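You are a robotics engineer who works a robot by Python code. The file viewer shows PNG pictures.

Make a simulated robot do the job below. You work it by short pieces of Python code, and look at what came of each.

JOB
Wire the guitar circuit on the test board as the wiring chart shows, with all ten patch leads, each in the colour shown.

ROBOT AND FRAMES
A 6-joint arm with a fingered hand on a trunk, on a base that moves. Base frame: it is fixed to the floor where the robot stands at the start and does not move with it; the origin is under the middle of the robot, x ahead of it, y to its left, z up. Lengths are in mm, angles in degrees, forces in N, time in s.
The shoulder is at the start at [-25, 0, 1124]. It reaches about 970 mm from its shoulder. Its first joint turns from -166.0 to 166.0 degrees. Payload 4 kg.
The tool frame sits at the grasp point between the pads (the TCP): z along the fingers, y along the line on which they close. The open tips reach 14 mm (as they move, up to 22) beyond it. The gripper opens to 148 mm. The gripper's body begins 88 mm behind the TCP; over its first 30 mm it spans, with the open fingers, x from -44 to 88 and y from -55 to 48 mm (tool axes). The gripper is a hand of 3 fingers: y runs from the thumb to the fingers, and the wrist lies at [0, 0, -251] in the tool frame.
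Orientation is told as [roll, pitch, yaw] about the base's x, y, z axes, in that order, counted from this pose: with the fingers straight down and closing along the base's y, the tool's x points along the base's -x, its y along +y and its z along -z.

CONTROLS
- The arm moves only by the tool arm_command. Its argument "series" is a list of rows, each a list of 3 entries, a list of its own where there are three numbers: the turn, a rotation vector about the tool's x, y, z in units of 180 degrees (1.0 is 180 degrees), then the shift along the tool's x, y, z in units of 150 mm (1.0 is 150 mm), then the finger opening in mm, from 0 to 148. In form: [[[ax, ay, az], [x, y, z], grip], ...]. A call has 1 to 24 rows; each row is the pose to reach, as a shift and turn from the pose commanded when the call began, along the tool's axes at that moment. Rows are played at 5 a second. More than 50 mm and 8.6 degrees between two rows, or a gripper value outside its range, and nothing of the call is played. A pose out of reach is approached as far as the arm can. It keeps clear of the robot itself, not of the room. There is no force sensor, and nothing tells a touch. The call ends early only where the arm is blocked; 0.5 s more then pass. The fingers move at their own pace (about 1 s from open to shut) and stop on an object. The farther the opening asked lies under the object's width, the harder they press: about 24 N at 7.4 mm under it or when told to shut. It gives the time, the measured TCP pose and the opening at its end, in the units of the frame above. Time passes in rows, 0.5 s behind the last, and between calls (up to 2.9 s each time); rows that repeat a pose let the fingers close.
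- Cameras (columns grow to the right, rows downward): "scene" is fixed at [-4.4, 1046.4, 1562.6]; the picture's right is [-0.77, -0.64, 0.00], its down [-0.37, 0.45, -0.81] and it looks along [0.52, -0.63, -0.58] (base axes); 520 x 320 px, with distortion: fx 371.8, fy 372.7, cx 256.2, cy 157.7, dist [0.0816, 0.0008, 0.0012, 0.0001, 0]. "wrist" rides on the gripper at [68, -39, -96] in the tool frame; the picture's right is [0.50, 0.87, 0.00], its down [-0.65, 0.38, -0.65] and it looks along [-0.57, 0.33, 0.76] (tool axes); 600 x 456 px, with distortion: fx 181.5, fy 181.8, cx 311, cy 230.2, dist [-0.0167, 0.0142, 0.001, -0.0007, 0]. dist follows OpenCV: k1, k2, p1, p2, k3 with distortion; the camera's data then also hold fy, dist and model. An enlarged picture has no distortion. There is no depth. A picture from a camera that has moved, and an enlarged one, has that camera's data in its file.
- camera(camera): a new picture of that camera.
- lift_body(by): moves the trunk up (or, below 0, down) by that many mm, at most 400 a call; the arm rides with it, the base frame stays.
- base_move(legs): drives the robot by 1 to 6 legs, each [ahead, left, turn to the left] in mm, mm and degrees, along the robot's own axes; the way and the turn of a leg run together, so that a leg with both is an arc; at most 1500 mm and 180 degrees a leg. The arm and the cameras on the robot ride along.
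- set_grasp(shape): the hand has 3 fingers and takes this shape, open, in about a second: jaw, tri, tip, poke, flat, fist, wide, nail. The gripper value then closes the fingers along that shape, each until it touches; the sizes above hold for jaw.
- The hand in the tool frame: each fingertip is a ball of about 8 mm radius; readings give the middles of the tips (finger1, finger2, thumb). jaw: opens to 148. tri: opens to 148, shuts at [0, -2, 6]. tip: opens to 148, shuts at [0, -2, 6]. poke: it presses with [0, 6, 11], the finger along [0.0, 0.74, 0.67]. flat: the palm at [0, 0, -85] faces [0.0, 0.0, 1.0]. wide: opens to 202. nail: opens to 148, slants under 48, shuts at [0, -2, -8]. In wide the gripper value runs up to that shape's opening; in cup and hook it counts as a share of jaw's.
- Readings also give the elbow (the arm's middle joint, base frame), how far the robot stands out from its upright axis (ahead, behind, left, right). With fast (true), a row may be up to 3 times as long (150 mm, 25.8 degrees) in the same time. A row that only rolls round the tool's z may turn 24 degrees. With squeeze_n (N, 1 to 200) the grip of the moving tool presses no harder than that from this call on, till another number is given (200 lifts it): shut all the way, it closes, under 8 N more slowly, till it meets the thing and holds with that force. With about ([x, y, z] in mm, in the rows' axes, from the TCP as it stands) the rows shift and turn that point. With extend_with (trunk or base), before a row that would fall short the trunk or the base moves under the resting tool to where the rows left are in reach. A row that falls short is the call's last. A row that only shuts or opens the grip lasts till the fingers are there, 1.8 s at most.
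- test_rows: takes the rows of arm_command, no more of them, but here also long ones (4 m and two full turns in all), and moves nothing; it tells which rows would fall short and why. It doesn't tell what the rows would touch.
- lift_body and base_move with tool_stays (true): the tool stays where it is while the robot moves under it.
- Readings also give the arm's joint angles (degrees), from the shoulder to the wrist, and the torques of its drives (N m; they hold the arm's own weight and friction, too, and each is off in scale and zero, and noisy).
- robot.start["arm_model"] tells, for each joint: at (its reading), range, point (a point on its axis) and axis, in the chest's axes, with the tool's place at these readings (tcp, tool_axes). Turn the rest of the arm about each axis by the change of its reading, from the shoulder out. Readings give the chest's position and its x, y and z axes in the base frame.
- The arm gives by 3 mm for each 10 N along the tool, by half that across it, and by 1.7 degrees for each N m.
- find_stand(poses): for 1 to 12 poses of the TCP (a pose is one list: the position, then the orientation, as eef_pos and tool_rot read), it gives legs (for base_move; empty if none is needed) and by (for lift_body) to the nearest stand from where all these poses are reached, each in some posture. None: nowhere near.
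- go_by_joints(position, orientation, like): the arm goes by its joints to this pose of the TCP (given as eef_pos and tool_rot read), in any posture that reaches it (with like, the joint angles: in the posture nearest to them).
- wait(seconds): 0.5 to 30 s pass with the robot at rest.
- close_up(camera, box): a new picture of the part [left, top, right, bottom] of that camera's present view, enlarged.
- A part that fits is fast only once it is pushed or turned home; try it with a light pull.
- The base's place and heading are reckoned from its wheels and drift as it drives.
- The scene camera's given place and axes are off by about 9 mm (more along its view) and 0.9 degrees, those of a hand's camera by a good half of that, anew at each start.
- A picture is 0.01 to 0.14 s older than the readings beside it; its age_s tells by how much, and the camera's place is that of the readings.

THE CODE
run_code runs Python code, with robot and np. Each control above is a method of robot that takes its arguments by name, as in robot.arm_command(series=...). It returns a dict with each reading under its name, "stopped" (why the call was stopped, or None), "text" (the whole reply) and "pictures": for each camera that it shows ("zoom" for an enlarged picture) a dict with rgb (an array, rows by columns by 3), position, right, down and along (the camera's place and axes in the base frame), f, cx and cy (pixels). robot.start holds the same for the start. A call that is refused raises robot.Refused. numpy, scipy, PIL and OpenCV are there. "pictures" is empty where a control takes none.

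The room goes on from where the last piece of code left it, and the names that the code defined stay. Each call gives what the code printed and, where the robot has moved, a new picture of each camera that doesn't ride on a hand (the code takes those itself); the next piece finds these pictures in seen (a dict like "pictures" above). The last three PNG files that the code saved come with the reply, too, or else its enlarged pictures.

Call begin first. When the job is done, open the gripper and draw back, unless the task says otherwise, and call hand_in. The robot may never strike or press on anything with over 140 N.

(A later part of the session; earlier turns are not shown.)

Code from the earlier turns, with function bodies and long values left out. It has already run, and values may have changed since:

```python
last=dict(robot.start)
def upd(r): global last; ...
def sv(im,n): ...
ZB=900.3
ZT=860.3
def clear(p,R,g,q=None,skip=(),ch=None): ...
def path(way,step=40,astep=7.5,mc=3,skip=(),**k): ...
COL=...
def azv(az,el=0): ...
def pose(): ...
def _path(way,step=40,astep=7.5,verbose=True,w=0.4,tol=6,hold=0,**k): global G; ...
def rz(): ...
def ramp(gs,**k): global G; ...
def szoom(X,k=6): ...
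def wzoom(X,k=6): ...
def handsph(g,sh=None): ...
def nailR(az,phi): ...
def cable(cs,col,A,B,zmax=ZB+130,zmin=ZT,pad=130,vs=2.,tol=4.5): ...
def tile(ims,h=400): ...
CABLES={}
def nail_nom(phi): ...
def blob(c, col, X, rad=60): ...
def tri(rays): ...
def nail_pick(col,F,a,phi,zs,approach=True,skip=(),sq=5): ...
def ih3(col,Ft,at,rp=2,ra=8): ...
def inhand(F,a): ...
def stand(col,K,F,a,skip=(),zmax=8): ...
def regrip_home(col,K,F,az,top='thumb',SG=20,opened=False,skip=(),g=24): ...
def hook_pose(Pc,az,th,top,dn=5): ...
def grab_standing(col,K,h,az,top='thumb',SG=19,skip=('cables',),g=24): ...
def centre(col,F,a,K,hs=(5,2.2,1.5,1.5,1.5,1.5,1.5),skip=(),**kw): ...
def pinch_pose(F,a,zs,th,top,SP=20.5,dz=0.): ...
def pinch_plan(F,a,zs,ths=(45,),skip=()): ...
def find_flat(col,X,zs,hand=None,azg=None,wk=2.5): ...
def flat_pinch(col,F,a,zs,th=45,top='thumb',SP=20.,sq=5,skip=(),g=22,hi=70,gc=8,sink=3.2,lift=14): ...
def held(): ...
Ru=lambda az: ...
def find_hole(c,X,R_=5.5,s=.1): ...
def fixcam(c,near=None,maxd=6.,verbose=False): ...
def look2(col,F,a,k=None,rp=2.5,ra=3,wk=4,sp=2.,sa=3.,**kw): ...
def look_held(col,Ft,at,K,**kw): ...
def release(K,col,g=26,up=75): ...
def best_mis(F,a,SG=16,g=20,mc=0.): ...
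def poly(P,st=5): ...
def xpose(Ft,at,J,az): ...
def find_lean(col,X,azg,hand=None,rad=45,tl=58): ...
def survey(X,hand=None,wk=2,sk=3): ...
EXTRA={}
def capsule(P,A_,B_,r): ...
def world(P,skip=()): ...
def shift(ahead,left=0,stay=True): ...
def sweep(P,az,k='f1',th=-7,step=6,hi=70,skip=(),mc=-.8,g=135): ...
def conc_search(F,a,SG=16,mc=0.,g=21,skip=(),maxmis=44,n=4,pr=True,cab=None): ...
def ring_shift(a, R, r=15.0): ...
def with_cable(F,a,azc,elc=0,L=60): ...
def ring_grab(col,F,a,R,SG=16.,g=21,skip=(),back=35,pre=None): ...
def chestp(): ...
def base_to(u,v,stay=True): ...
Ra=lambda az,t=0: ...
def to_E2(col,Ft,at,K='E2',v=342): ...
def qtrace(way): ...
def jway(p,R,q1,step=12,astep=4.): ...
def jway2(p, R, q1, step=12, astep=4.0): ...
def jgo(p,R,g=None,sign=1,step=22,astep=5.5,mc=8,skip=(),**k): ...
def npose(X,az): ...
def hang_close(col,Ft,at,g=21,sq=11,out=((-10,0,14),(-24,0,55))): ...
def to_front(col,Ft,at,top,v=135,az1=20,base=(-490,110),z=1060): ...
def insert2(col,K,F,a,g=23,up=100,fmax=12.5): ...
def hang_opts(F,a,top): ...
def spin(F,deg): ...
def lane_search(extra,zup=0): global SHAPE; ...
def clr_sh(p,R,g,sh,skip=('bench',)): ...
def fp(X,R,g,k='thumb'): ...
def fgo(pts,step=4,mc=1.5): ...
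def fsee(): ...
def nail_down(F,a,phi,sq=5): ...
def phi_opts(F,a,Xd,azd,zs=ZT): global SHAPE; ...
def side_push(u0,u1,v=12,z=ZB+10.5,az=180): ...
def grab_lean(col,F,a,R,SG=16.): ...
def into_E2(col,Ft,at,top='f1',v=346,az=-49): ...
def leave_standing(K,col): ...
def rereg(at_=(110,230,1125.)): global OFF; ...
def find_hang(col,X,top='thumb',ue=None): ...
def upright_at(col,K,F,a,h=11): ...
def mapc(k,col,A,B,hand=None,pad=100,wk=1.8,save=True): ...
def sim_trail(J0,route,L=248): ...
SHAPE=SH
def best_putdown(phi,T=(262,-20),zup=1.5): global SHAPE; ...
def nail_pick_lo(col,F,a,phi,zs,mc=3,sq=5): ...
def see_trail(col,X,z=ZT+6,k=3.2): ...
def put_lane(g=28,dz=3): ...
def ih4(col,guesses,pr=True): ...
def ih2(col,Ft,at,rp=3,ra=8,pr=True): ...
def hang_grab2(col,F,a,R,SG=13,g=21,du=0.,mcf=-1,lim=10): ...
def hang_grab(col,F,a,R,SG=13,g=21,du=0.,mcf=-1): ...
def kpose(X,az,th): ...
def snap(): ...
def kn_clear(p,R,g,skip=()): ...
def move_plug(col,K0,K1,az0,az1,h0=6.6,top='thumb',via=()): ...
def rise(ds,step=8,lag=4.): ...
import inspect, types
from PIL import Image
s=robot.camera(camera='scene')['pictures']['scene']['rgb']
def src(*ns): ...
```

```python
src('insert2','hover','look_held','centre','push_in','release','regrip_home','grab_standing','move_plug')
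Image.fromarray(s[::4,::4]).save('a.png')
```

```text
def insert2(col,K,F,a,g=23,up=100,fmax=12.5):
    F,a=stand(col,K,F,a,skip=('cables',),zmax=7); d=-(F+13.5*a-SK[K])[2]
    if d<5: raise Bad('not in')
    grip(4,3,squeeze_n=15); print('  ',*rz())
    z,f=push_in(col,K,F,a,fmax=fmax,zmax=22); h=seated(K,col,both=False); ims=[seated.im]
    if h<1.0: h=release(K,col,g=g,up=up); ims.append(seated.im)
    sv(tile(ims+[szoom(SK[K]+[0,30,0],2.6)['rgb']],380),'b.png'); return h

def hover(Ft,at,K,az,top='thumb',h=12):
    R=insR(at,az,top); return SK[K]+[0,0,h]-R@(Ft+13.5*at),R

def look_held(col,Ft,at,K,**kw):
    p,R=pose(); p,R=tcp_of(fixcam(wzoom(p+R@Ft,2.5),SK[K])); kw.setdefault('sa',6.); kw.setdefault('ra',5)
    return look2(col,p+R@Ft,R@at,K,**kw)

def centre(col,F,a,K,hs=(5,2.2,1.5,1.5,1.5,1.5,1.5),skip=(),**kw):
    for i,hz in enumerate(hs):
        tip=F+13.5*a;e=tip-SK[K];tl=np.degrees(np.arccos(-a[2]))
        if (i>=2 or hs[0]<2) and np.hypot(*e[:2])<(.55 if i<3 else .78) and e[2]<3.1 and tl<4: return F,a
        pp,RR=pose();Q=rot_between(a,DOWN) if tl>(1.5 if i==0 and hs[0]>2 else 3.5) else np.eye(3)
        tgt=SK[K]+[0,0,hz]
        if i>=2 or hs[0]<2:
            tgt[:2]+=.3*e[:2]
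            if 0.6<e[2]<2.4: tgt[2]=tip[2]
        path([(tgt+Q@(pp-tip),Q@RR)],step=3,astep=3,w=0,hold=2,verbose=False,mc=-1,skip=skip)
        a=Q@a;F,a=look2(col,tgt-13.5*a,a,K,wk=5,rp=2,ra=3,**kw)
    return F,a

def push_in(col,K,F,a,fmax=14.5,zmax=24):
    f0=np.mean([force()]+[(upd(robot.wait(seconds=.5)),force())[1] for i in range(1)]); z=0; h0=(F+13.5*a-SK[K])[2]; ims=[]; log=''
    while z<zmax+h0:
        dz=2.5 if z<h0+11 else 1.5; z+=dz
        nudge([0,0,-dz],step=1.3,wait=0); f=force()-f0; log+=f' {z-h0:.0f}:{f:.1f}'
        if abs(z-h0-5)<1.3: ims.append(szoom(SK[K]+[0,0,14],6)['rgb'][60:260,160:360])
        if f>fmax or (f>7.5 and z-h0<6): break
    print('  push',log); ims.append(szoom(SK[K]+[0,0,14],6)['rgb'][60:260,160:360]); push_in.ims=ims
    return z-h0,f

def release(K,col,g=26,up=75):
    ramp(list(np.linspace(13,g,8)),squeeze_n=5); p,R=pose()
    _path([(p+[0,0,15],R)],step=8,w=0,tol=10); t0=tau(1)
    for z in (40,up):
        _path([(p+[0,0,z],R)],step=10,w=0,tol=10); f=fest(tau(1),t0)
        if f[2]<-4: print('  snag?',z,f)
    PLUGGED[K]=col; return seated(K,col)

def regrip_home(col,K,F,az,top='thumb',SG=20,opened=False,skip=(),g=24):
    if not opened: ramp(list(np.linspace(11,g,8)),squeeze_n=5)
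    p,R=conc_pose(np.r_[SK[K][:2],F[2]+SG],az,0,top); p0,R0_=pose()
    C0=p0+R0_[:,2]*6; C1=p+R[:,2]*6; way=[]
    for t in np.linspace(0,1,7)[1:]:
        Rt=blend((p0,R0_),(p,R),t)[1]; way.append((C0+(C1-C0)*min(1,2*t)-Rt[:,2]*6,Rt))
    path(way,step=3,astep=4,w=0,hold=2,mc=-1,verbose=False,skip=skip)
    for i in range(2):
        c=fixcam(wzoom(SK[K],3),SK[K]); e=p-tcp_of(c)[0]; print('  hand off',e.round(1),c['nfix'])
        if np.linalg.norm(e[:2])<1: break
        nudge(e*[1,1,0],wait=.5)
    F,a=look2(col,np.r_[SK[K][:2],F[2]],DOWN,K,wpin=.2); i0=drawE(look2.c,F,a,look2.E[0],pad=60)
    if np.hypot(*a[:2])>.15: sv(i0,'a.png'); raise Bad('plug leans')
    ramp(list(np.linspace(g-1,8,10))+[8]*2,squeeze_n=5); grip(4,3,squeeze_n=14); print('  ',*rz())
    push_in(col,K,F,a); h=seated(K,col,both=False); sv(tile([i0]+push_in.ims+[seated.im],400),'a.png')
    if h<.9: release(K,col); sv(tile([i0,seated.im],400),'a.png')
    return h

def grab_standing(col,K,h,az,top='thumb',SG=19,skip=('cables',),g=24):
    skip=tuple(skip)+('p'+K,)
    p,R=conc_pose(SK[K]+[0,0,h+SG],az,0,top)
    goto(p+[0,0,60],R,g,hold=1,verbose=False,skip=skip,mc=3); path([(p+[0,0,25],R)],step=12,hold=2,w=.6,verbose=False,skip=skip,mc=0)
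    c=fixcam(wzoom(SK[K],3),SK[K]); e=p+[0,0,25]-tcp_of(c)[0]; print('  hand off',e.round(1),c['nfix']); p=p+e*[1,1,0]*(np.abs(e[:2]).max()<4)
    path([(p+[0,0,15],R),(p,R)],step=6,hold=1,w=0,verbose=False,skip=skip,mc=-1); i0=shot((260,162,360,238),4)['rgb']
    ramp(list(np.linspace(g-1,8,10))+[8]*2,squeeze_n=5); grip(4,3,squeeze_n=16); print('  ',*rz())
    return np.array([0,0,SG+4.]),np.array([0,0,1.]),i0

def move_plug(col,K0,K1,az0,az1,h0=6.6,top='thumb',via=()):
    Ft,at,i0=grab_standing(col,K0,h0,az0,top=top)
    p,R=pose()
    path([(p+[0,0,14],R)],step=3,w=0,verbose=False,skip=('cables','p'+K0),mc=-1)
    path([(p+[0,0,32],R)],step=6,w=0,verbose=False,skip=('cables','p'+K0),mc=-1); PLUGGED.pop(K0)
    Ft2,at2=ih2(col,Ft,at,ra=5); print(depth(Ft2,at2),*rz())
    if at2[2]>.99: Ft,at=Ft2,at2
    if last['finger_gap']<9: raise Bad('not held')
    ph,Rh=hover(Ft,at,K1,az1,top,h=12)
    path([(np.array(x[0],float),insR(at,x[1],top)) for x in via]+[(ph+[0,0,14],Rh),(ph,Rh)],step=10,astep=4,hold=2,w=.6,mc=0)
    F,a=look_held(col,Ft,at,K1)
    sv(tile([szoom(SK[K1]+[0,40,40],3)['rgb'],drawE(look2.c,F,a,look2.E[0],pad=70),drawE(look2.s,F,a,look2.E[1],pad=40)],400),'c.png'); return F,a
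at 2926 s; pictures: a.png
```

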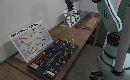

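```python
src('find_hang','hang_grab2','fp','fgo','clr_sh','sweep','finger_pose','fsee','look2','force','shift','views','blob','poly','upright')
print({k:np.round(v[::6]).astype(int).tolist() for k,v in CABLES.items()}); print(EXTRA)
Image.fromarray(s[::4,::4]).save('a.png')
```

```text
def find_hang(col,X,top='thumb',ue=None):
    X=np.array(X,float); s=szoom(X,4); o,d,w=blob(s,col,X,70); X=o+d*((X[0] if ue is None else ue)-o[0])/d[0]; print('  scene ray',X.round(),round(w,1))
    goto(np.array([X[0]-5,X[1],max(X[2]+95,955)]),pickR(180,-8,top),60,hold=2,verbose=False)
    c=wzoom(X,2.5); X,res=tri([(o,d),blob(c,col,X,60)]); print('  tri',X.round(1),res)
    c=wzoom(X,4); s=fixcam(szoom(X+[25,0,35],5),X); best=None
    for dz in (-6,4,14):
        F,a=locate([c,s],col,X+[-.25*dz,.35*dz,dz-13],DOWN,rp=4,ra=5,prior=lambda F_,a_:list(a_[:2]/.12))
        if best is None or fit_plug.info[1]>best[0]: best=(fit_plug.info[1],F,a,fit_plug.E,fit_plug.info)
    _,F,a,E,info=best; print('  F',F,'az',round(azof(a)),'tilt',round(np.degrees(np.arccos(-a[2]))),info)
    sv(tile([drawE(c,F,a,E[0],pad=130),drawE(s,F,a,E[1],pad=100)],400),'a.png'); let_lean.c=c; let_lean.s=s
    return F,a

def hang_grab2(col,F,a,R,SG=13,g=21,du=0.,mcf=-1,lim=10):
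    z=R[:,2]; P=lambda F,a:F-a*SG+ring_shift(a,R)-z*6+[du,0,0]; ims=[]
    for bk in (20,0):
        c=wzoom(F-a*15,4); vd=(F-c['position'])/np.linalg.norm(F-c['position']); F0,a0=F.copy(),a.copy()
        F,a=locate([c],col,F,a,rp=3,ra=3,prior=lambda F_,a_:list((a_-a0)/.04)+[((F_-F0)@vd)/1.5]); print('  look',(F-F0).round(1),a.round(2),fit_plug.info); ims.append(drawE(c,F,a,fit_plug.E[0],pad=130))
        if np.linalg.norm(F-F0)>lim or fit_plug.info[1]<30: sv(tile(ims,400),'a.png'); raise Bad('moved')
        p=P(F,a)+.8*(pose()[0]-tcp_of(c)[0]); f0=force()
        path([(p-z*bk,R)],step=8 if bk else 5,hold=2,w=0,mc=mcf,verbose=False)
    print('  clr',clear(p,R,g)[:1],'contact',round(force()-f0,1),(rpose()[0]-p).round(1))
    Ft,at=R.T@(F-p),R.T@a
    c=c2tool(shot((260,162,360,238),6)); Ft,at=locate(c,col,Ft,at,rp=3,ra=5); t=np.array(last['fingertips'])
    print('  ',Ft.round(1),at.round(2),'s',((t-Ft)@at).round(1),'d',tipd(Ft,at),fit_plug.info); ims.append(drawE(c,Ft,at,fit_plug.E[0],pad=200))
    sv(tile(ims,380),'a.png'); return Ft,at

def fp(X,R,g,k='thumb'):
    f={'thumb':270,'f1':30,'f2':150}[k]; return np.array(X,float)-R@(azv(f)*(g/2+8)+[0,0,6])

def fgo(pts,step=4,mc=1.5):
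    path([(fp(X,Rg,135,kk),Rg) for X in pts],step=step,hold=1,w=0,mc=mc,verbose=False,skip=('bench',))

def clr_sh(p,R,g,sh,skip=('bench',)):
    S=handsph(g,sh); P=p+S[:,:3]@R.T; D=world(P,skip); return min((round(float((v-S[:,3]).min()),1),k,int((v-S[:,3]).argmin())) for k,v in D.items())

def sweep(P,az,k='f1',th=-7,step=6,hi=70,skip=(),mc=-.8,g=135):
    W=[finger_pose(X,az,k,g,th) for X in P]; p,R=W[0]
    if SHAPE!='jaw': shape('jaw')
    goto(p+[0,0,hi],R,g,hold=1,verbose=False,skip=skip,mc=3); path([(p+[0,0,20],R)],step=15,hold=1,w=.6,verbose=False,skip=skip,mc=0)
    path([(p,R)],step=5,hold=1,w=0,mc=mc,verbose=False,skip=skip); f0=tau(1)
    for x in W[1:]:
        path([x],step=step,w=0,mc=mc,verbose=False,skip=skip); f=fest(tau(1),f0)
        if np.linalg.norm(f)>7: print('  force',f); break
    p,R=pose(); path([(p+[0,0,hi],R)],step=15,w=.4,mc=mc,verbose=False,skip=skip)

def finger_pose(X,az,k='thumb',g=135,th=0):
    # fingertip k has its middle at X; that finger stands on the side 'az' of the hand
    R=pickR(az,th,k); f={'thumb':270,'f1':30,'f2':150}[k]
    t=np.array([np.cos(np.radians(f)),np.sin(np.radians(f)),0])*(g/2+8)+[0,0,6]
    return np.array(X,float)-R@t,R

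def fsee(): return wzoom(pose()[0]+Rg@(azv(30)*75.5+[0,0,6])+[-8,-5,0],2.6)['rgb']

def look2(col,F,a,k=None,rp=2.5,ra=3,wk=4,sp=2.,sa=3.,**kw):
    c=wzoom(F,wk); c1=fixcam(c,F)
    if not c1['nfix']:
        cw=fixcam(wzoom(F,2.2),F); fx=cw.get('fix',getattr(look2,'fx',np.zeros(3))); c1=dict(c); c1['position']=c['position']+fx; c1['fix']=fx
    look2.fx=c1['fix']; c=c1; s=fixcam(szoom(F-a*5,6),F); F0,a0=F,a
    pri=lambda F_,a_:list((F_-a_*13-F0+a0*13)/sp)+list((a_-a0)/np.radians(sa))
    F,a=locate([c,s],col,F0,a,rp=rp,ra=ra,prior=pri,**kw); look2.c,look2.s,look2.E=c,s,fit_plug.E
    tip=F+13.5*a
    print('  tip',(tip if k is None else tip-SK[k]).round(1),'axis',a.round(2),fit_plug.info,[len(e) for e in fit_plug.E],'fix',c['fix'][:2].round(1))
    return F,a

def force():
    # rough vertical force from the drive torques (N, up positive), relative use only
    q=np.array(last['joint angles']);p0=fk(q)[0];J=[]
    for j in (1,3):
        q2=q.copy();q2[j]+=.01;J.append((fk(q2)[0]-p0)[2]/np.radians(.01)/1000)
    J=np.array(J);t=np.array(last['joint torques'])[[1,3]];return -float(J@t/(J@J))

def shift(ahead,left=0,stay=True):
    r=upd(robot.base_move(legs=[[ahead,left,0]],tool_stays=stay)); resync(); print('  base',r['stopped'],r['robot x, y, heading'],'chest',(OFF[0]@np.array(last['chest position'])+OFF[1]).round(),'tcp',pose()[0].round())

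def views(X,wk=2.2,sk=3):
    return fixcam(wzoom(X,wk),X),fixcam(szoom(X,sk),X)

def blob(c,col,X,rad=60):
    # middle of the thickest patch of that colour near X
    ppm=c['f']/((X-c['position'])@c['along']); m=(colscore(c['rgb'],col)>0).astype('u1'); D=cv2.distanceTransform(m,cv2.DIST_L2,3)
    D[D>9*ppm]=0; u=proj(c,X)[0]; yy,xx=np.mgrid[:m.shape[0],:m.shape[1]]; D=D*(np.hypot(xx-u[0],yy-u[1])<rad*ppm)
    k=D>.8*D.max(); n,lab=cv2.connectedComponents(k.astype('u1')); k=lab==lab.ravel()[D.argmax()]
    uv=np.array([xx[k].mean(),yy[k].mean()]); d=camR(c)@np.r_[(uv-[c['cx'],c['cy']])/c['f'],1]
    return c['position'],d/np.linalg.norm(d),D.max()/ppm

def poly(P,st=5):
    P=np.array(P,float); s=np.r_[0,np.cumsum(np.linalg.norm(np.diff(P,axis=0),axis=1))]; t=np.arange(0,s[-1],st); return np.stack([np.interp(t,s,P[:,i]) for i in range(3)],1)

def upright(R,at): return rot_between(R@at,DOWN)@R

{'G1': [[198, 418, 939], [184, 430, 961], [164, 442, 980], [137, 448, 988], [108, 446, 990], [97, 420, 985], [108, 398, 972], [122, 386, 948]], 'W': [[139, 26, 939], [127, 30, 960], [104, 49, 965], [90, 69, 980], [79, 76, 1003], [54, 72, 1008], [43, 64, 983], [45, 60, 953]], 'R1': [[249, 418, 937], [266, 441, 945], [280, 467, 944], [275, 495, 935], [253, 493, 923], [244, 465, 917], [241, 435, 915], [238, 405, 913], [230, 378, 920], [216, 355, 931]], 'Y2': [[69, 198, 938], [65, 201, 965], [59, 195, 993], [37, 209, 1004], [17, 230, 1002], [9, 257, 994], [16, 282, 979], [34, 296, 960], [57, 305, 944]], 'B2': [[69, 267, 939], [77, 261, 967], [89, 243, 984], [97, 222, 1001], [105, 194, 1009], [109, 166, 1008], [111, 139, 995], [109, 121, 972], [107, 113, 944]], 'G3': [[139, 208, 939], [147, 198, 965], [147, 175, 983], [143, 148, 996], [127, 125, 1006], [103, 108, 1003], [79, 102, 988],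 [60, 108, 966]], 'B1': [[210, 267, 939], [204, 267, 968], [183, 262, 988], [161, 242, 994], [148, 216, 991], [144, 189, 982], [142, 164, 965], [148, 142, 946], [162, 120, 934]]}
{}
at 2926 s; pictures: a.png
```

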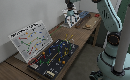

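```python
F1,a1=find_flat('y',(262,-192),ZT,azg=-68)
i1=np.array(Image.open('a.png'))
F2,a2=find_flat('y',(187,-204),ZT,azg=-80)
i2=np.array(Image.open('a.png'))
sv(tile([i1,i2],330),'a.png')
for phi in (0,60,120,180,240,300): print(phi,best_putdown(phi)[:2])
print('plug1'); phi_opts(F1,a1,(250.5,246,912),60)
print('plug2'); phi_opts(F2,a2,(250.5,246,912),60)
```

```text
lies [ 263.9 -202.1  866.3] -69.6 (65, 58)
  lies [ 186.3 -213.9  866.3] -78.4 (65, 62)
0 [(11.3, [259.6, 240.4, 909.5], 15, [225.0, 231.0], 254), (10.7, [259.6, 243.4, 909.5], 15, [225.0, 234.0], 257)]
60 [(9.6, [251.4, 246.2, 909.5], 70, [239.0, 212.0], 234), (9.3, [248.4, 249.2, 909.5], 70, [236.0, 215.0], 237)]
120 [(11.3, [259.6, 240.4, 909.5], 15, [225.0, 231.0], 254), (10.7, [259.6, 243.4, 909.5], 15, [225.0, 234.0], 257)]
180 [(9.6, [251.4, 246.2, 909.5], 70, [239.0, 212.0], 234), (9.3, [248.4, 249.2, 909.5], 70, [236.0, 215.0], 237)]
240 [(11.3, [259.6, 240.4, 909.5], 15, [225.0, 231.0], 254), (10.7, [259.6, 243.4, 909.5], 15, [225.0, 234.0], 257)]
300 [(9.6, [251.4, 246.2, 909.5], 70, [239.0, 212.0], 234), (9.3, [248.4, 249.2, 909.5], 70, [236.0, 215.0], 237)]
plug1
0 139.0 [(138.2, 'chart2', 35)] | 54.0 [(-7.0, 'tN', 11), (-4.2, 'cB1', 27)]
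60 80.0 [(118.2, 'board', 26)] | -5.0 [(4.7, 'tN', 11), (6.8, 'vN', 3)]
120 19.0 [(107.7, 'board', 35)] | -66.0 [(-7.0, 'tN', 21), (-4.2, 'cB1', 7)]
180 -40.0 [(118.2, 'board', 6)] | -125.0 [(4.7, 'tN', 21), (6.8, 'vN', 13)]
240 -101.0 [(142.3, 'board', 6)] | None [(-7.0, 'tN', 1), (-4.2, 'cB1', 17)]
300 -160.0 [(118.2, 'board', 16)] | 115.0 [(4.7, 'tN', 1), (6.8, 'vN', 23)]
plug2
0 143.0 [(146.3, 'board', 16)] | 54.0 [(-7.0, 'tN', 11), (-4.2, 'cB1', 27)]
60 84.0 [(132.4, 'board', 26)] | -5.0 [(4.7, 'tN', 11), (6.8, 'vN', 3)]
120 23.0 [(119.2, 'board', 35)] | -66.0 [(-7.0, 'tN', 21), (-4.2, 'cB1', 7)]
180 -36.0 [(132.4, 'board', 6)] | -125.0 [(4.7, 'tN', 21), (6.8, 'vN', 13)]
240 -97.0 [(146.3, 'board', 6)] | None [(-7.0, 'tN', 1), (-4.2, 'cB1', 17)]
300 -156.0 [(131.3, 'neckjig', 35)] | 115.0 [(4.7, 'tN', 1), (6.8, 'vN', 23)]
at 2928 s; pictures: scene, a.png
```

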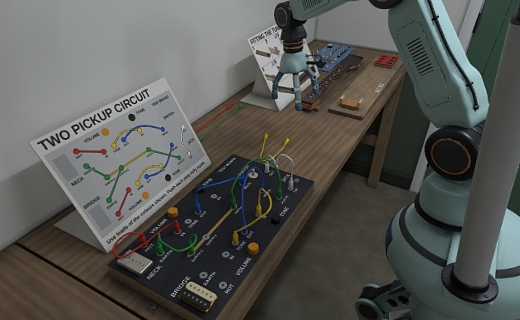

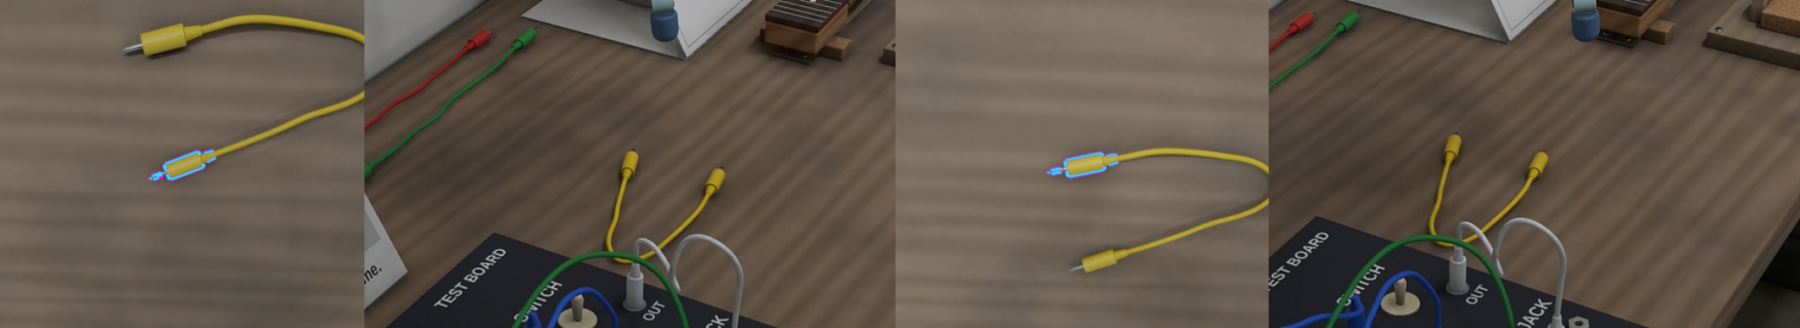

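```python
Ft,at=nail_pick('y',F1,a1,60,ZT)
print(Ft,at,np.round(last['joint angles']))
```

```text
refit [ 0.2  -0.92 -1.26] -0.3 (44, 38)
  down -3 4.1
  held r [13.1 16.7 15.7] z [-9.4 -8.9 -9.1] 17.5 2945.6
[ 3.1  14.37 -4.5 ] [0.5  0.87 0.  ] [17. 46.  0. 75.  3. 52. 81.]
at 2946 s; pictures: scene, a.png
```

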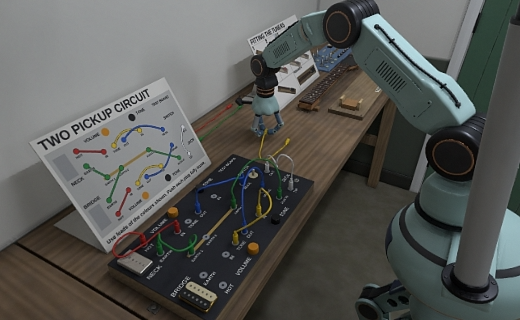

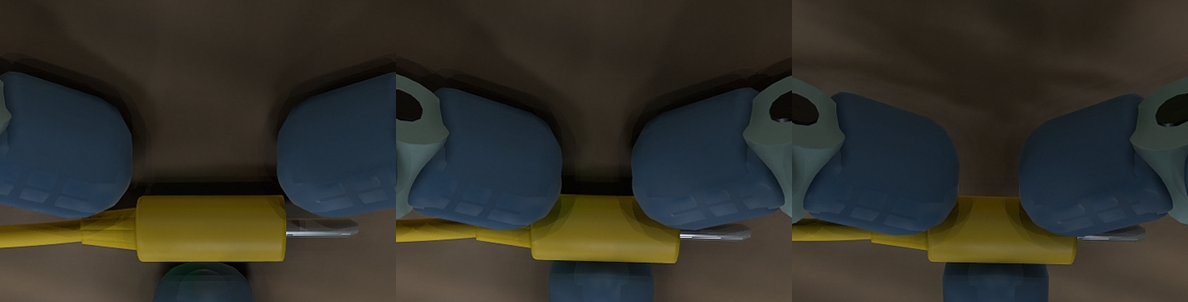

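```python
way=[npose((300,-175,930),-45),npose((330,-130,1000),-5),npose((310,-100,1090),35),npose((280,-70,1175),60)]
qtrace(way)
path(way,step=14,astep=5,w=.4)
upd(robot.wait(seconds=1.5)); print(*rz())
sv(szoom(np.array([250,-90,1010.]),1.8)['rgb'],'a.png')
```

```text
n 36 min q5 53.0 maxstep [0. 1. 0. 1. 0. 1. 4.] err 0.1 end [  8.  28.   0.  58.   1.  86. -38.]
at [ 269.79  -79.69 1170.74] gap 17.1 q [  7.  28.   0.  57.   1.  87. -38.] clr (30.6, 'bench', 20)
r [16.  14.8 16.2] z [-8.1 -9.1 -9.5] 17.1 2954.2
at 2954 s; pictures: scene, a.png
```

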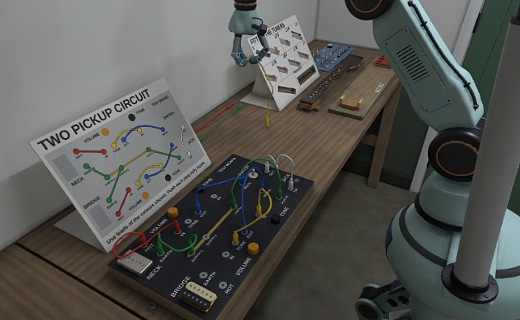

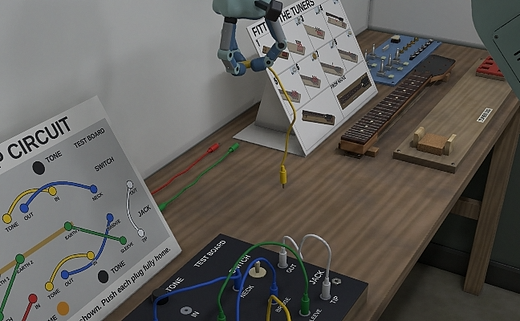

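```python
X=np.array([235,-135,915.])
s_=szoom(X,4); c_=wzoom(X,3)
M,res=tri([blob(s_,'y',X,60),blob(c_,'y',X,60)]); print(M.round(),res)
sv(tile([s_['rgb'],c_['rgb']],450),'a.png')
```

```text
[ 246. -133.  939.] [1.4, 1.4]
at 2957 s; pictures: a.png
```

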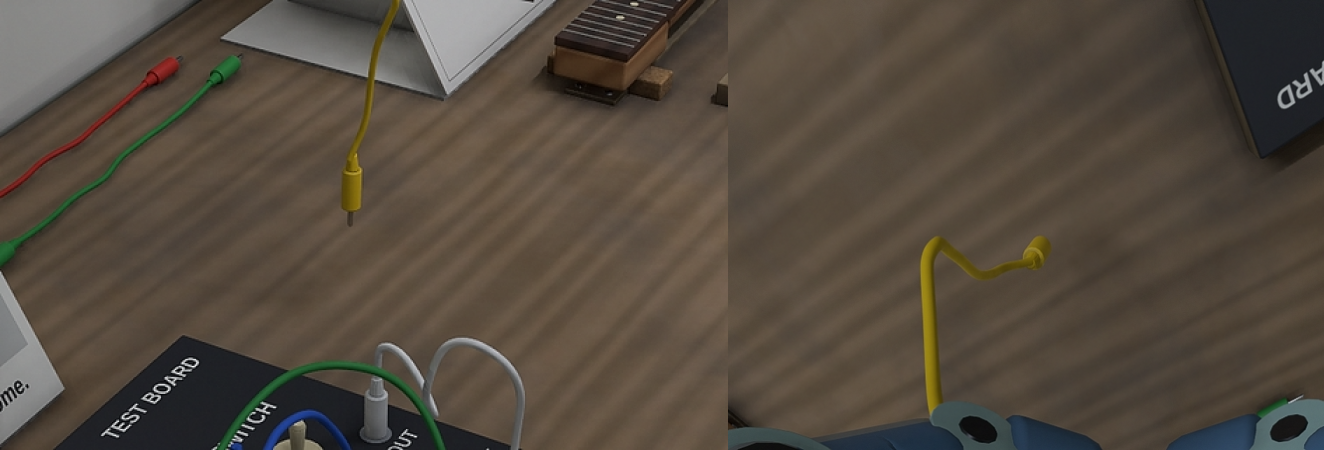

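```python
way=[npose((300,-55,1135),65),npose((300,-25,1112),68),npose((298,20,1075),70),npose((292,70,1025),75),npose((282,110,990),75)]
qtrace(way)
path(way,step=10,astep=5,w=.4); print(*rz())
s_=szoom(np.array([265,-20,900.]),2.6); c_=wzoom(np.array([265,-60,870.]),1.6)
sv(tile([s_['rgb'],c_['rgb']],450),'a.png')
im=see_trail('y',(268,-100))
```

```text
n 22 min q5 61.0 maxstep [1. 1. 0. 1. 0. 1. 1.] err 0.2 end [-10.  36.   0.  76.  -2.  61. -35.]
at [274.05  97.92 985.47] gap 16.0 q [-10.  35.   0.  76.  -2.  61. -35.] clr (79.4, 'chart', 16)
r [13.3 14.8 16.2] z [-10.1  -9.1  -9.5] 16.0 2966.0
Traceback (most recent call last):
  File "code399", line 6, in <module>
    im=see_trail('y',(268,-100))
  File "code356", line 5, in see_trail
    s=szoom(np.array(X,float),k); o,d,w=blob(s,col,np.array([X[0],X[1],z]),70); M=o+d*(z-o[2])/d[2]; print('  trailing plug about',M.round()); return s['rgb']
  File "code57", line 7, in szoom
    u=proj(tow(S2,OFF0),X)[0];w,h=520/k/2,320/k/2;x0=min(max(u[0]-w,0),520-2*w);y0=min(max(u[1]-h,0),320-2*h)
      ~~~~^^^^^^^^^^^^^^^^
  File "code3", line 19, in proj
    Xc=(X-p['position'])@camR(p)
        ~^~~~~~~~~~~~~~
ValueError: operands could not be broadcast together with shapes (1,2) (3,)
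at 2966 s; pictures: scene, a.png
```

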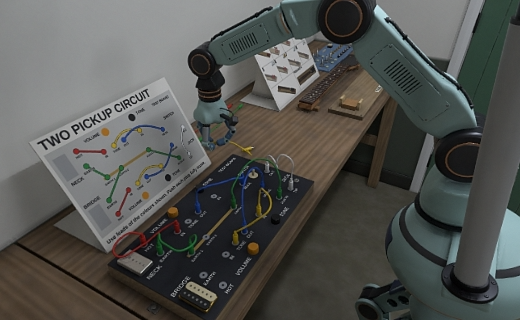

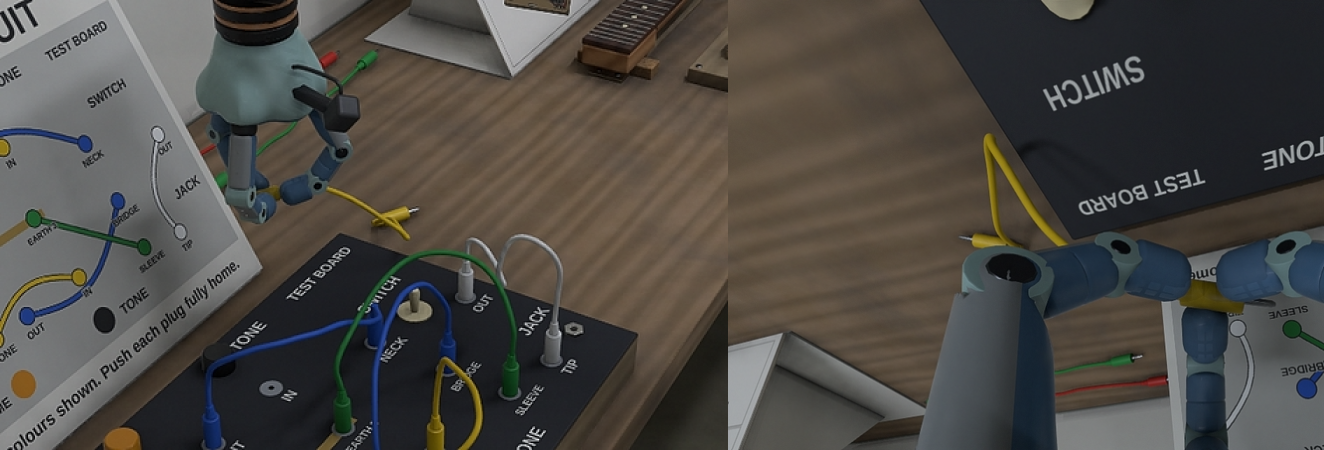

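```python
X=np.array([240,-40,905.])
s_=szoom(X,5); c_=wzoom(X,2.5)
sv(tile([s_['rgb'],c_['rgb']],480),'a.png')
p,R=pose(); J=p+R@(Ft-36*at)
o,d,w=blob(s_,'y',np.array([270,-100,866.]),40); print((o+d*(866-o[2])/d[2]).round())
try:
    C=cable([s_,c_],'y',np.array([268,-70,866.]),J,zmax=1010,pad=110); print(len(C)*5,C[::3].round().astype(int).tolist())
except Exception as e: print(e)
```

```text
[278. -81. 866.]
210 [[268, -73, 867], [259, -65, 875], [249, -55, 880], [240, -45, 885], [234, -35, 894], [227, -24, 902], [220, -14, 910], [214, -3, 918], [212, 7, 929], [215, 16, 940], [225, 22, 948], [236, 26, 957], [243, 35, 967], [245, 45, 977]]
at 2966 s; pictures: a.png
```

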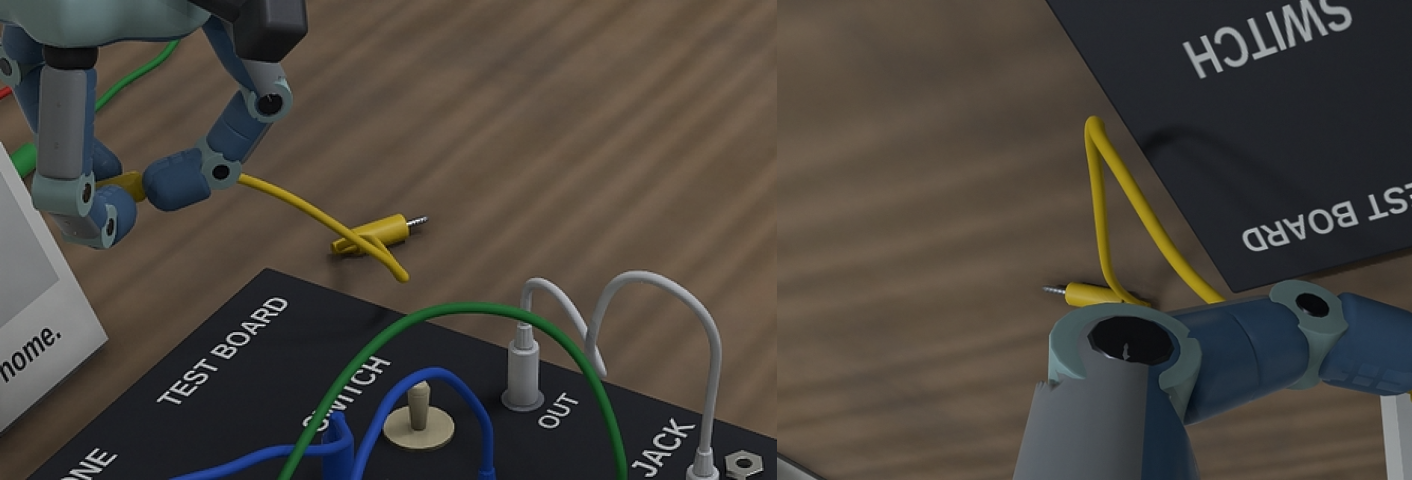

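```python
def trail_view(X=(265,-40,880.),k=5):
    X=np.array(X,float); s_=szoom(X,k); o,d,w=blob(s_,'y' if COL=='y' else COL,X,60); print('  trailing about',(o+d*(868-o[2])/d[2]).round(),round(w,1),*rz()); return s_['rgb']
COL='y'; ims=[]
for X,az in (((250,125,985),85),((232,150,980),90)):
    path([npose(X,az)],step=8,astep=4,w=0,hold=1); ims.append(trail_view())
ims.append(wzoom(np.array([255,-20,890.]),2)['rgb'])
sv(tile(ims,380),'a.png')
```

```text
at [244.3  111.45 980.5 ] gap 16.1 q [-12.  32.   0.  83.  -2.  58. -42.] clr (67.3, 'cG3', 34)
  trailing about [265. -69. 868.] 4.6 r [13.3 14.8 14.8] z [-10.1  -9.1  -8.7] 16.1 2967.5
at [227.5 136.  975.5] gap 16.3 q [-15.  31.   0.  86.  -2.  55. -44.] clr (51.3, 'cG3', 5)
  trailing about [237. -65. 868.] 3.4 r [14.4 14.8 15.2] z [ -8.9  -9.1 -10. ] 16.3 2968.9
at 2969 s; pictures: scene, a.png
```

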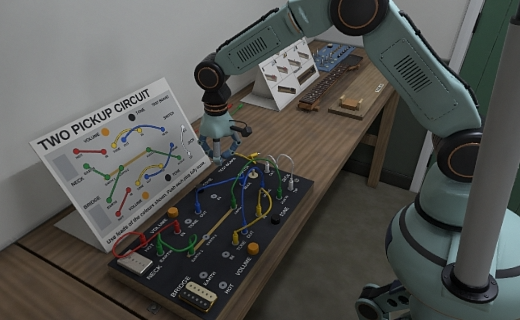

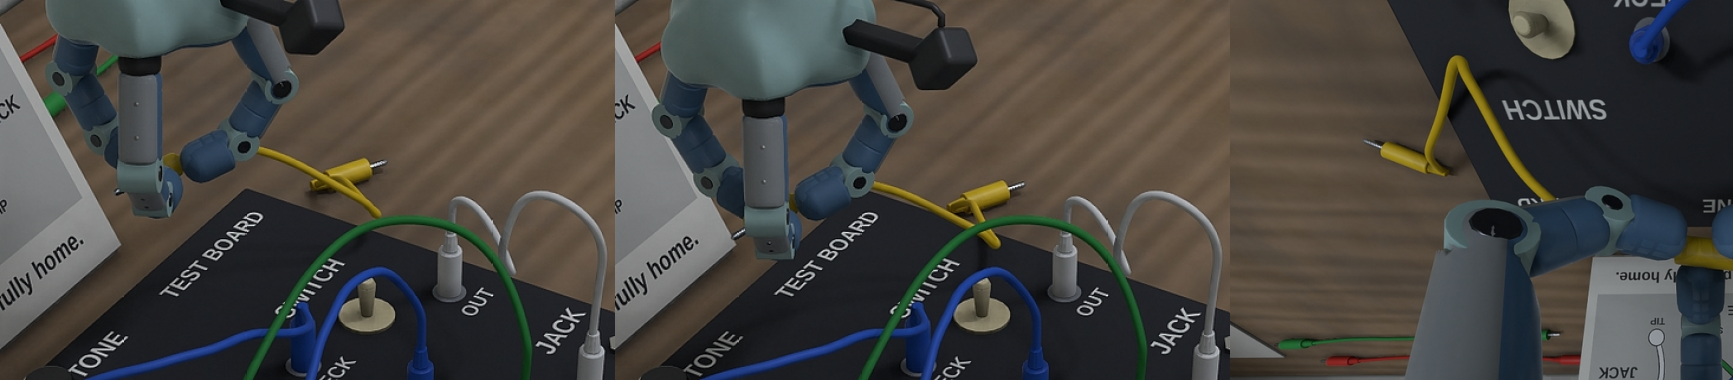

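```python
ims=[]
for X,az in (((255,160,968),80),((272,172,955),70)):
    path([npose(X,az)],step=7,astep=4,w=0,hold=1); ims.append(trail_view((250,-30,880.)))
ims.append(wzoom(np.array([240,10,890.]),2)['rgb'])
sv(tile(ims,380),'a.png')
```

```text
at [248.14 146.99 963.5 ] gap 15.7 q [-16.  35.   0.  81.  -2.  57. -34.] clr (54.8, 'tN', 1)
  trailing about [242. -53. 868.] 3.6 r [14.4 14.8 15.3] z [-8.9 -9.1 -9.3] 15.7 2970.2
at [262.98 160.38 950.5 ] gap 15.7 q [-16.  39.   0.  76.  -2.  58. -23.] clr (36.6, 'tN', 0)
  trailing about [229. -59. 868.] 3.3 r [14.4 14.8 15.3] z [-8.9 -9.1 -9.3] 15.7 2971.4
at 2971 s; pictures: scene, a.png
```

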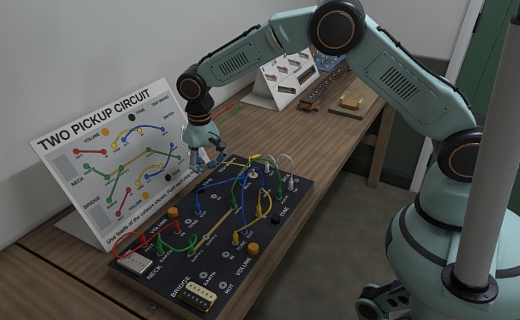

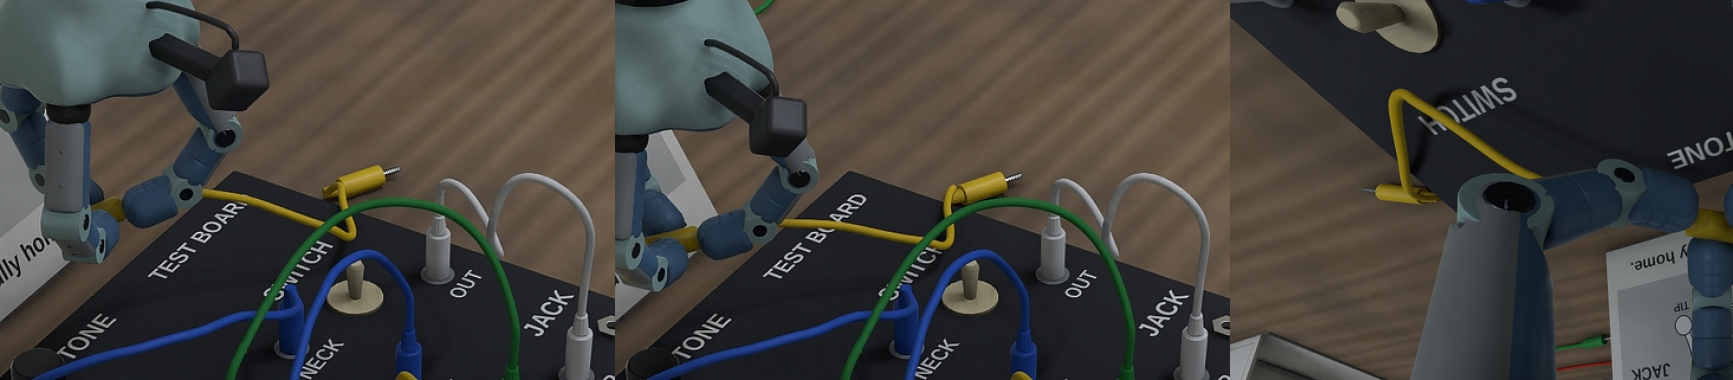

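```python
ims=[]
for X,az in (((274,186,952),68),((274,200,950),68)):
    path([npose(X,az)],step=5,astep=4,w=0,hold=1); ims.append(trail_view((245,-15,885.),6))
ims.append(wzoom(np.array([235,10,890.]),2.5)['rgb'])
sv(tile(ims,380),'a.png')
```

```text
at [264.58 174.71 947.5 ] gap 15.7 q [-18.  40.   0.  75.  -3.  58. -20.] clr (30.4, 'tN', 0)
  trailing about [239. -24. 868.] 2.5 r [14.4 14.8 15.3] z [-8.9 -9.1 -9.3] 15.7 2972.3
at [264.58 188.71 945.5 ] gap 16.0 q [-19.  41.   0.  74.  -3.  59. -18.] clr (28.2, 'tN', 0)
  trailing about [239.  -7. 868.] 2.9 r [13.5 14.8 15.3] z [-10.1  -9.1  -9.3] 16.0 2973.6
at 2974 s; pictures: scene, a.png
```

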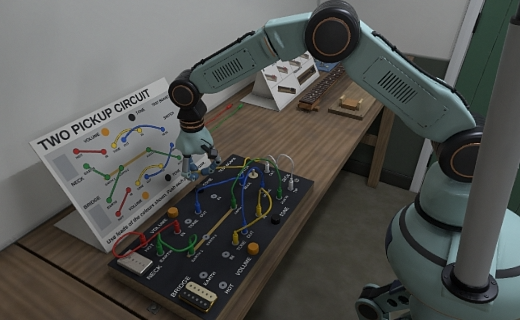

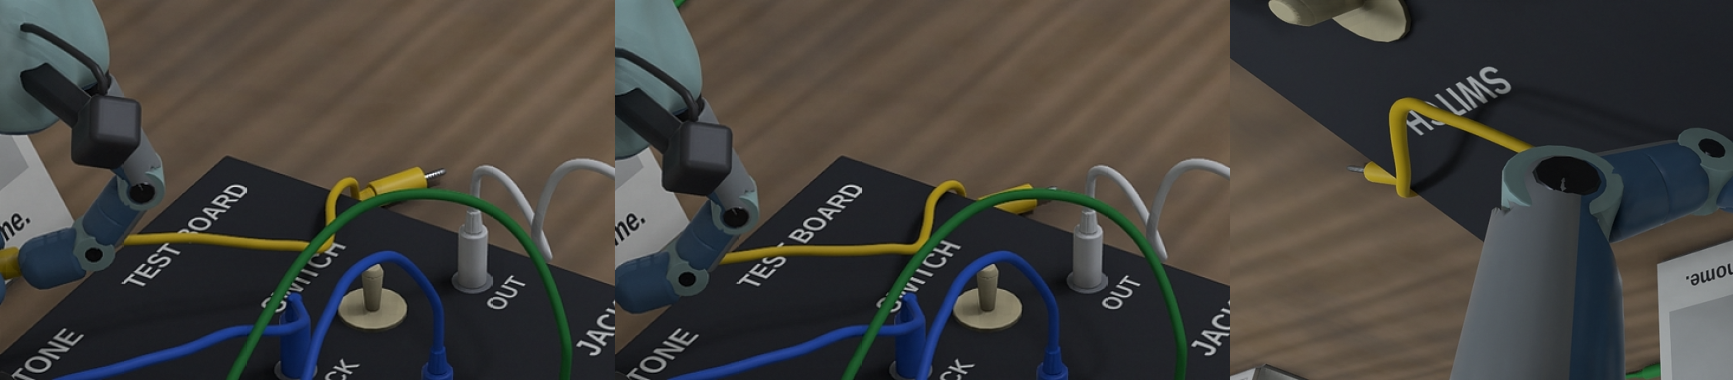

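```python
ims=[]
for X,az in (((270,214,948),68),((266,228,946),68)):
    path([npose(X,az)],step=4,astep=4,w=0,hold=1); ims.append(trail_view((240,-5,885.),6))
ims.append(wzoom(np.array([230,10,890.]),2.5)['rgb'])
sv(tile(ims,380),'a.png')
```

```text
at [260.58 202.71 943.5 ] gap 15.8 q [-20.  41.   0.  74.  -3.  59. -17.] clr (26.2, 'tN', 10)
  trailing about [236. -45. 868.] 2.5 r [13.5 14.8 15.3] z [-9.  -9.1 -9.3] 15.8 2974.9
at [256.58 216.71 941.5 ] gap 15.9 q [-22.  41.   0.  73.  -3.  58. -16.] clr (24.5, 'tN', 20)
  trailing about [239. -46. 868.] 3.2 r [13.5 14.8 15.3] z [-9.  -9.1 -9.3] 15.9 2976.1
at 2976 s; pictures: scene, a.png
```

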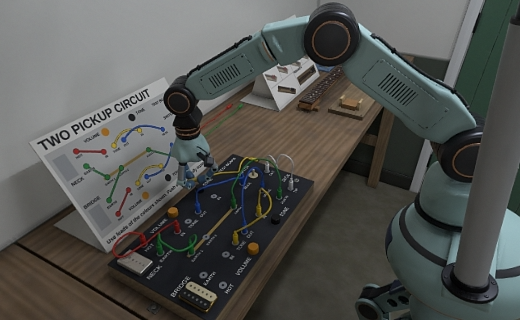

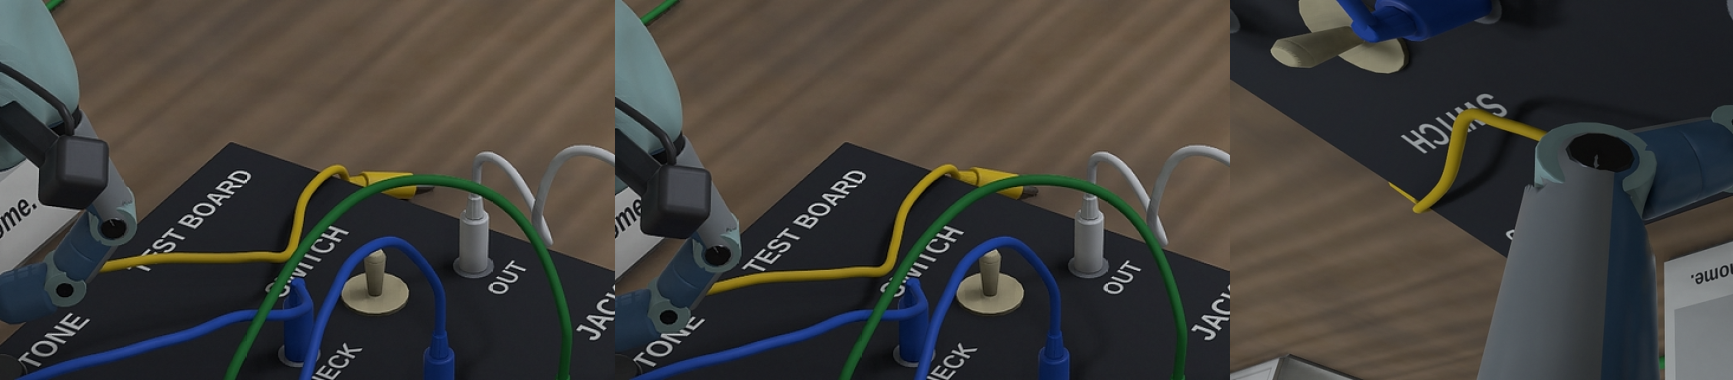

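```python
def pd_search(phi,T,dmin,dmax,us=range(205,275,3),vs=range(150,262,3),azs_=range(40,150,10),g=28):
    global SHAPE
    out=[]; Ft_=nail_nom(phi)[0]; S=handsph(g,'nail')[:30]
    for az in azs_:
        Rd=nailR(az,phi); PP=[]; keep=[]
        for u in us:
            for v in vs:
                M=np.array([u,v,909.5]); X=M+13*azv(az); J=X-36*azv(az); d=np.hypot(J[0]-T[0],J[1]-T[1])
                if not dmin<=d<=dmax: continue
                if J[1]>190 and J[0]+(T[0]-J[0])*(J[1]-197)/(J[1]-T[1])>241.5: continue
                if min(np.hypot(*(X+azv(az)*t)[:2]-[257,197]) for t in (-36,-26,-13,0,13))<19: continue
                keep.append((X,J,d)); PP.append(X-Rd@Ft_+S[:,:3]@Rd.T)
        if not keep: continue
        D=world(np.vstack(PP),('board',)); D.pop('board',None)
        cl=(np.min(list(D.values()),0).reshape(len(keep),30)-S[:,3]).min(1)
        out+=[(round(float(c),1),X.round().tolist(),az,J[:2].round().tolist(),round(d)) for c,(X,J,d) in zip(cl,keep)]
    return sorted(out)[::-1]
o=pd_search(60,(235,0),192,204)
for az in range(40,150,10): print([x for x in o if x[2]==az][:2])
sv(ims[-1],'a.png')
```

```text
[(2.0, [230.0, 212.0, 910.0], 40, [202.0, 189.0], 192), (0.7, [230.0, 215.0, 910.0], 40, [202.0, 192.0], 195)]
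[(-0.9, [225.0, 217.0, 910.0], 50, [202.0, 189.0], 192), (-2.3, [225.0, 220.0, 910.0], 50, [202.0, 192.0], 195)]
[(-3.3, [256.0, 233.0, 910.0], 60, [238.0, 202.0], 202), (-4.8, [254.0, 233.0, 910.0], 60, [236.0, 202.0], 202)]
[(0.2, [248.0, 237.0, 910.0], 70, [236.0, 203.0], 203), (-1.0, [245.0, 237.0, 910.0], 70, [233.0, 203.0], 203)]
[(-3.7, [243.0, 238.0, 910.0], 80, [237.0, 202.0], 202), (-3.8, [213.0, 226.0, 910.0], 80, [207.0, 190.0], 192)]
[(-1.3, [205.0, 226.0, 910.0], 90, [205.0, 190.0], 192), (-2.5, [223.0, 229.0, 910.0], 90, [223.0, 193.0], 193)]
[(2.3, [224.0, 229.0, 910.0], 100, [230.0, 193.0], 193), (1.7, [227.0, 229.0, 910.0], 100, [233.0, 193.0], 193)]
[(6.3, [222.0, 228.0, 910.0], 110, [234.0, 194.0], 194), (6.0, [225.0, 228.0, 910.0], 110, [237.0, 194.0], 194)]
[(9.6, [220.0, 227.0, 910.0], 120, [238.0, 196.0], 196), (9.2, [216.0, 224.0, 910.0], 120, [234.0, 193.0], 193)]
[(12.7, [215.0, 223.0, 910.0], 130, [238.0, 195.0], 195), (11.3, [215.0, 226.0, 910.0], 130, [238.0, 198.0], 198)]
[(9.1, [210.0, 224.0, 910.0], 140, [238.0, 201.0], 201), (7.2, [207.0, 224.0, 910.0], 140, [235.0, 201.0], 201)]
at 2976 s; pictures: a.png
```

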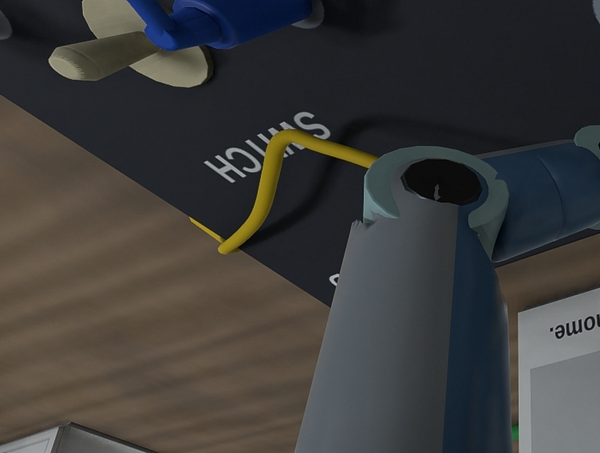

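```python
ims=[]
for X,az in (((243,228,940),92),((222,227,925),116),((221,226,914),118)):
    path([npose(X,az)],step=5,astep=4,w=0,hold=1,mc=1); ims.append(trail_view((240,-5,885.),6))
sv(tile(ims,330),'a.png'); p,R=pose(); print(clear(p,R,28,np.array(last['joint angles']))[:4],[kn_clear(p+[0,0,z],R,28) for z in (0,20,40,60)])
```

```text
at [238.99 213.85 935.5 ] gap 15.8 q [-22.  39.   0.  79.  -4.  55. -39.] clr (2.4, 'cB1', 6)
  trailing about [240. -45. 868.] 2.7 r [13.5 14.8 15.3] z [-9.  -9.1 -9.3] 15.8 2977.8
Traceback (most recent call last):
  File "code406", line 3, in <module>
    path([npose(X,az)],step=5,astep=4,w=0,hold=1,mc=1); ims.append(trail_view((240,-5,885.),6))
    ~~~~^^^^^^^^^^^^^^^^^^^^^^^^^^^^^^^^^^^^^^^^^^^^^^
  File "code22", line 74, in path
    if we>2 or worst[0]<mc or q[3]<12: raise Bad(f'refused: reach {we:.1f} clear {worst} jump {jump:.0f} q {q}')
                                       ^^^^^^^^^^^^^^^^^^^^^^^^^^^^^^^^^^^^^^^^^^^^^^^^^^^^^^^^^^^^^^^^^^^^^^^^^
Bad: refused: reach 0.0 clear (0.4, 'cB1', 6) jump 3 q [-22.39  38.42   0.    83.32  -3.77  51.18 -62.18]
at 2978 s; pictures: scene, 5041_zoom.png
```

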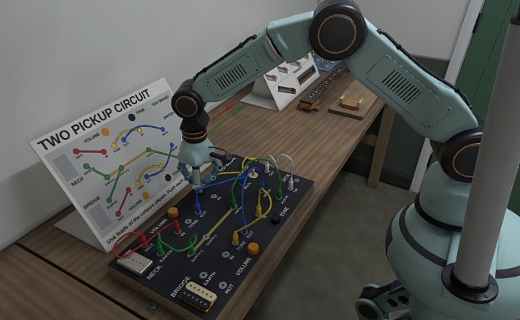

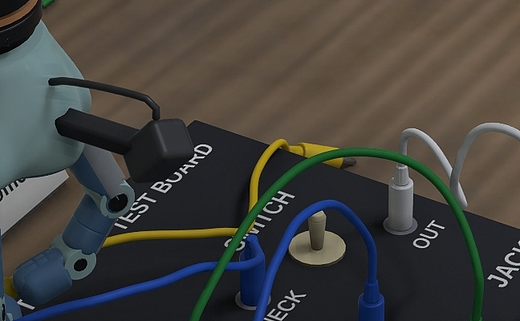

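```python
def pclr(ps,g,skip=('board',),sh=None):
    global SHAPE
    SH=SHAPE; SHAPE=sh or SHAPE
    for p,R in ps: print(p.round(),clear(p,R,g,None,skip)[:3])
    SHAPE=SH
for X,az in (((236,228,932),100),((228,226,922),110),((223,225,914),116),((222,225,908),116)):
    pclr([npose(X,az)],16)
p,R=npose((222,225,908),116); print('knuckles',[(p+R@handsph(28)[i,:3]).round() for i in (6,16,26)])
pclr([(p+d,R) for d in ([0,0,0],[0,0,18],[12,-5,30],[25,-10,45],[35,-15,70],[40,-20,120])],28)
```

```text
[234. 213. 928.] [(-1.9, 'cB1', 6), (12.1, 'tN', 10), (12.3, 'pNVO', 4)]
[229. 211. 918.] [(6.2, 'tN', 10), (8.9, 'cB1', 7), (18.4, 'pNVO', 4)]
[225. 210. 910.] [(5.8, 'tN', 11), (8.0, 'cG3', 34), (11.0, 'cB1', 8)]
[224. 210. 904.] [(2.8, 'cG3', 34), (5.7, 'tN', 11), (11.5, 'cB1', 34)]
knuckles [array([175., 244., 946.]), array([277., 236., 946.]), array([220., 151., 946.])]
[224. 210. 904.] [(2.8, 'cG3', 34), (6.1, 'tN', 10), (11.5, 'cB1', 34)]
[224. 210. 922.] [(6.0, 'cB1', 7), (10.8, 'tN', 10), (18.3, 'cG3', 34)]
[236. 205. 934.] [(12.3, 'cB1', 6), (16.9, 'tN', 10), (27.8, 'pNVO', 3)]
[249. 200. 948.] [(19.5, 'cB1', 6), (31.6, 'tN', 10), (38.1, 'pNVO', 3)]
[259. 195. 974.] [(37.6, 'cB1', 6), (56.6, 'tN', 0), (59.7, 'pNVO', 3)]
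[ 264.  190. 1024.] [(72.5, 'cB1', 3), (96.3, 'cG3', 3), (103.1, 'chart', 16)]
at 2978 s; pictures: none, as the robot has not moved
```

```python
ims=[]
path([npose((241,226,928),100),npose((229,226,921),110),npose((223,225,914),116)],step=4,astep=3.5,w=0,hold=1,mc=0.5); ims.append(trail_view((240,-5,885.),6))
p,R=pose(); p[2]=ZB+3; _path([(p,R)],w=0,step=3,hold=1); ramp(list(np.linspace(14,28,8)),squeeze_n=5)
rise([[0,0,10],[2,-1,19],[12,-5,30],[25,-10,45],[35,-15,70],[40,-20,120]],step=7)
ims.append(szoom(np.array([235,110,905.]),3)['rgb']); ims.append(trail_view((240,-5,885.),6))
sv(tile(ims,330),'a.png')
```

```text
at [225.09 210.44 909.5 ] gap 15.1 q [-22.  40.   0.  83.  -4.  50. -62.] clr (1.2, 'cB1', 6)
  trailing about [238. -47. 868.] 4.4 r [13.5 14.8 15.3] z [-8.6 -9.1 -9.3] 15.1 2980.2
  trailing about [250. -41. 868.] 3.2 r [22.2 21.9 22.2] z [-8.  -8.3 -8. ] 27.8 2990.1
at 2990 s; pictures: scene, a.png
```

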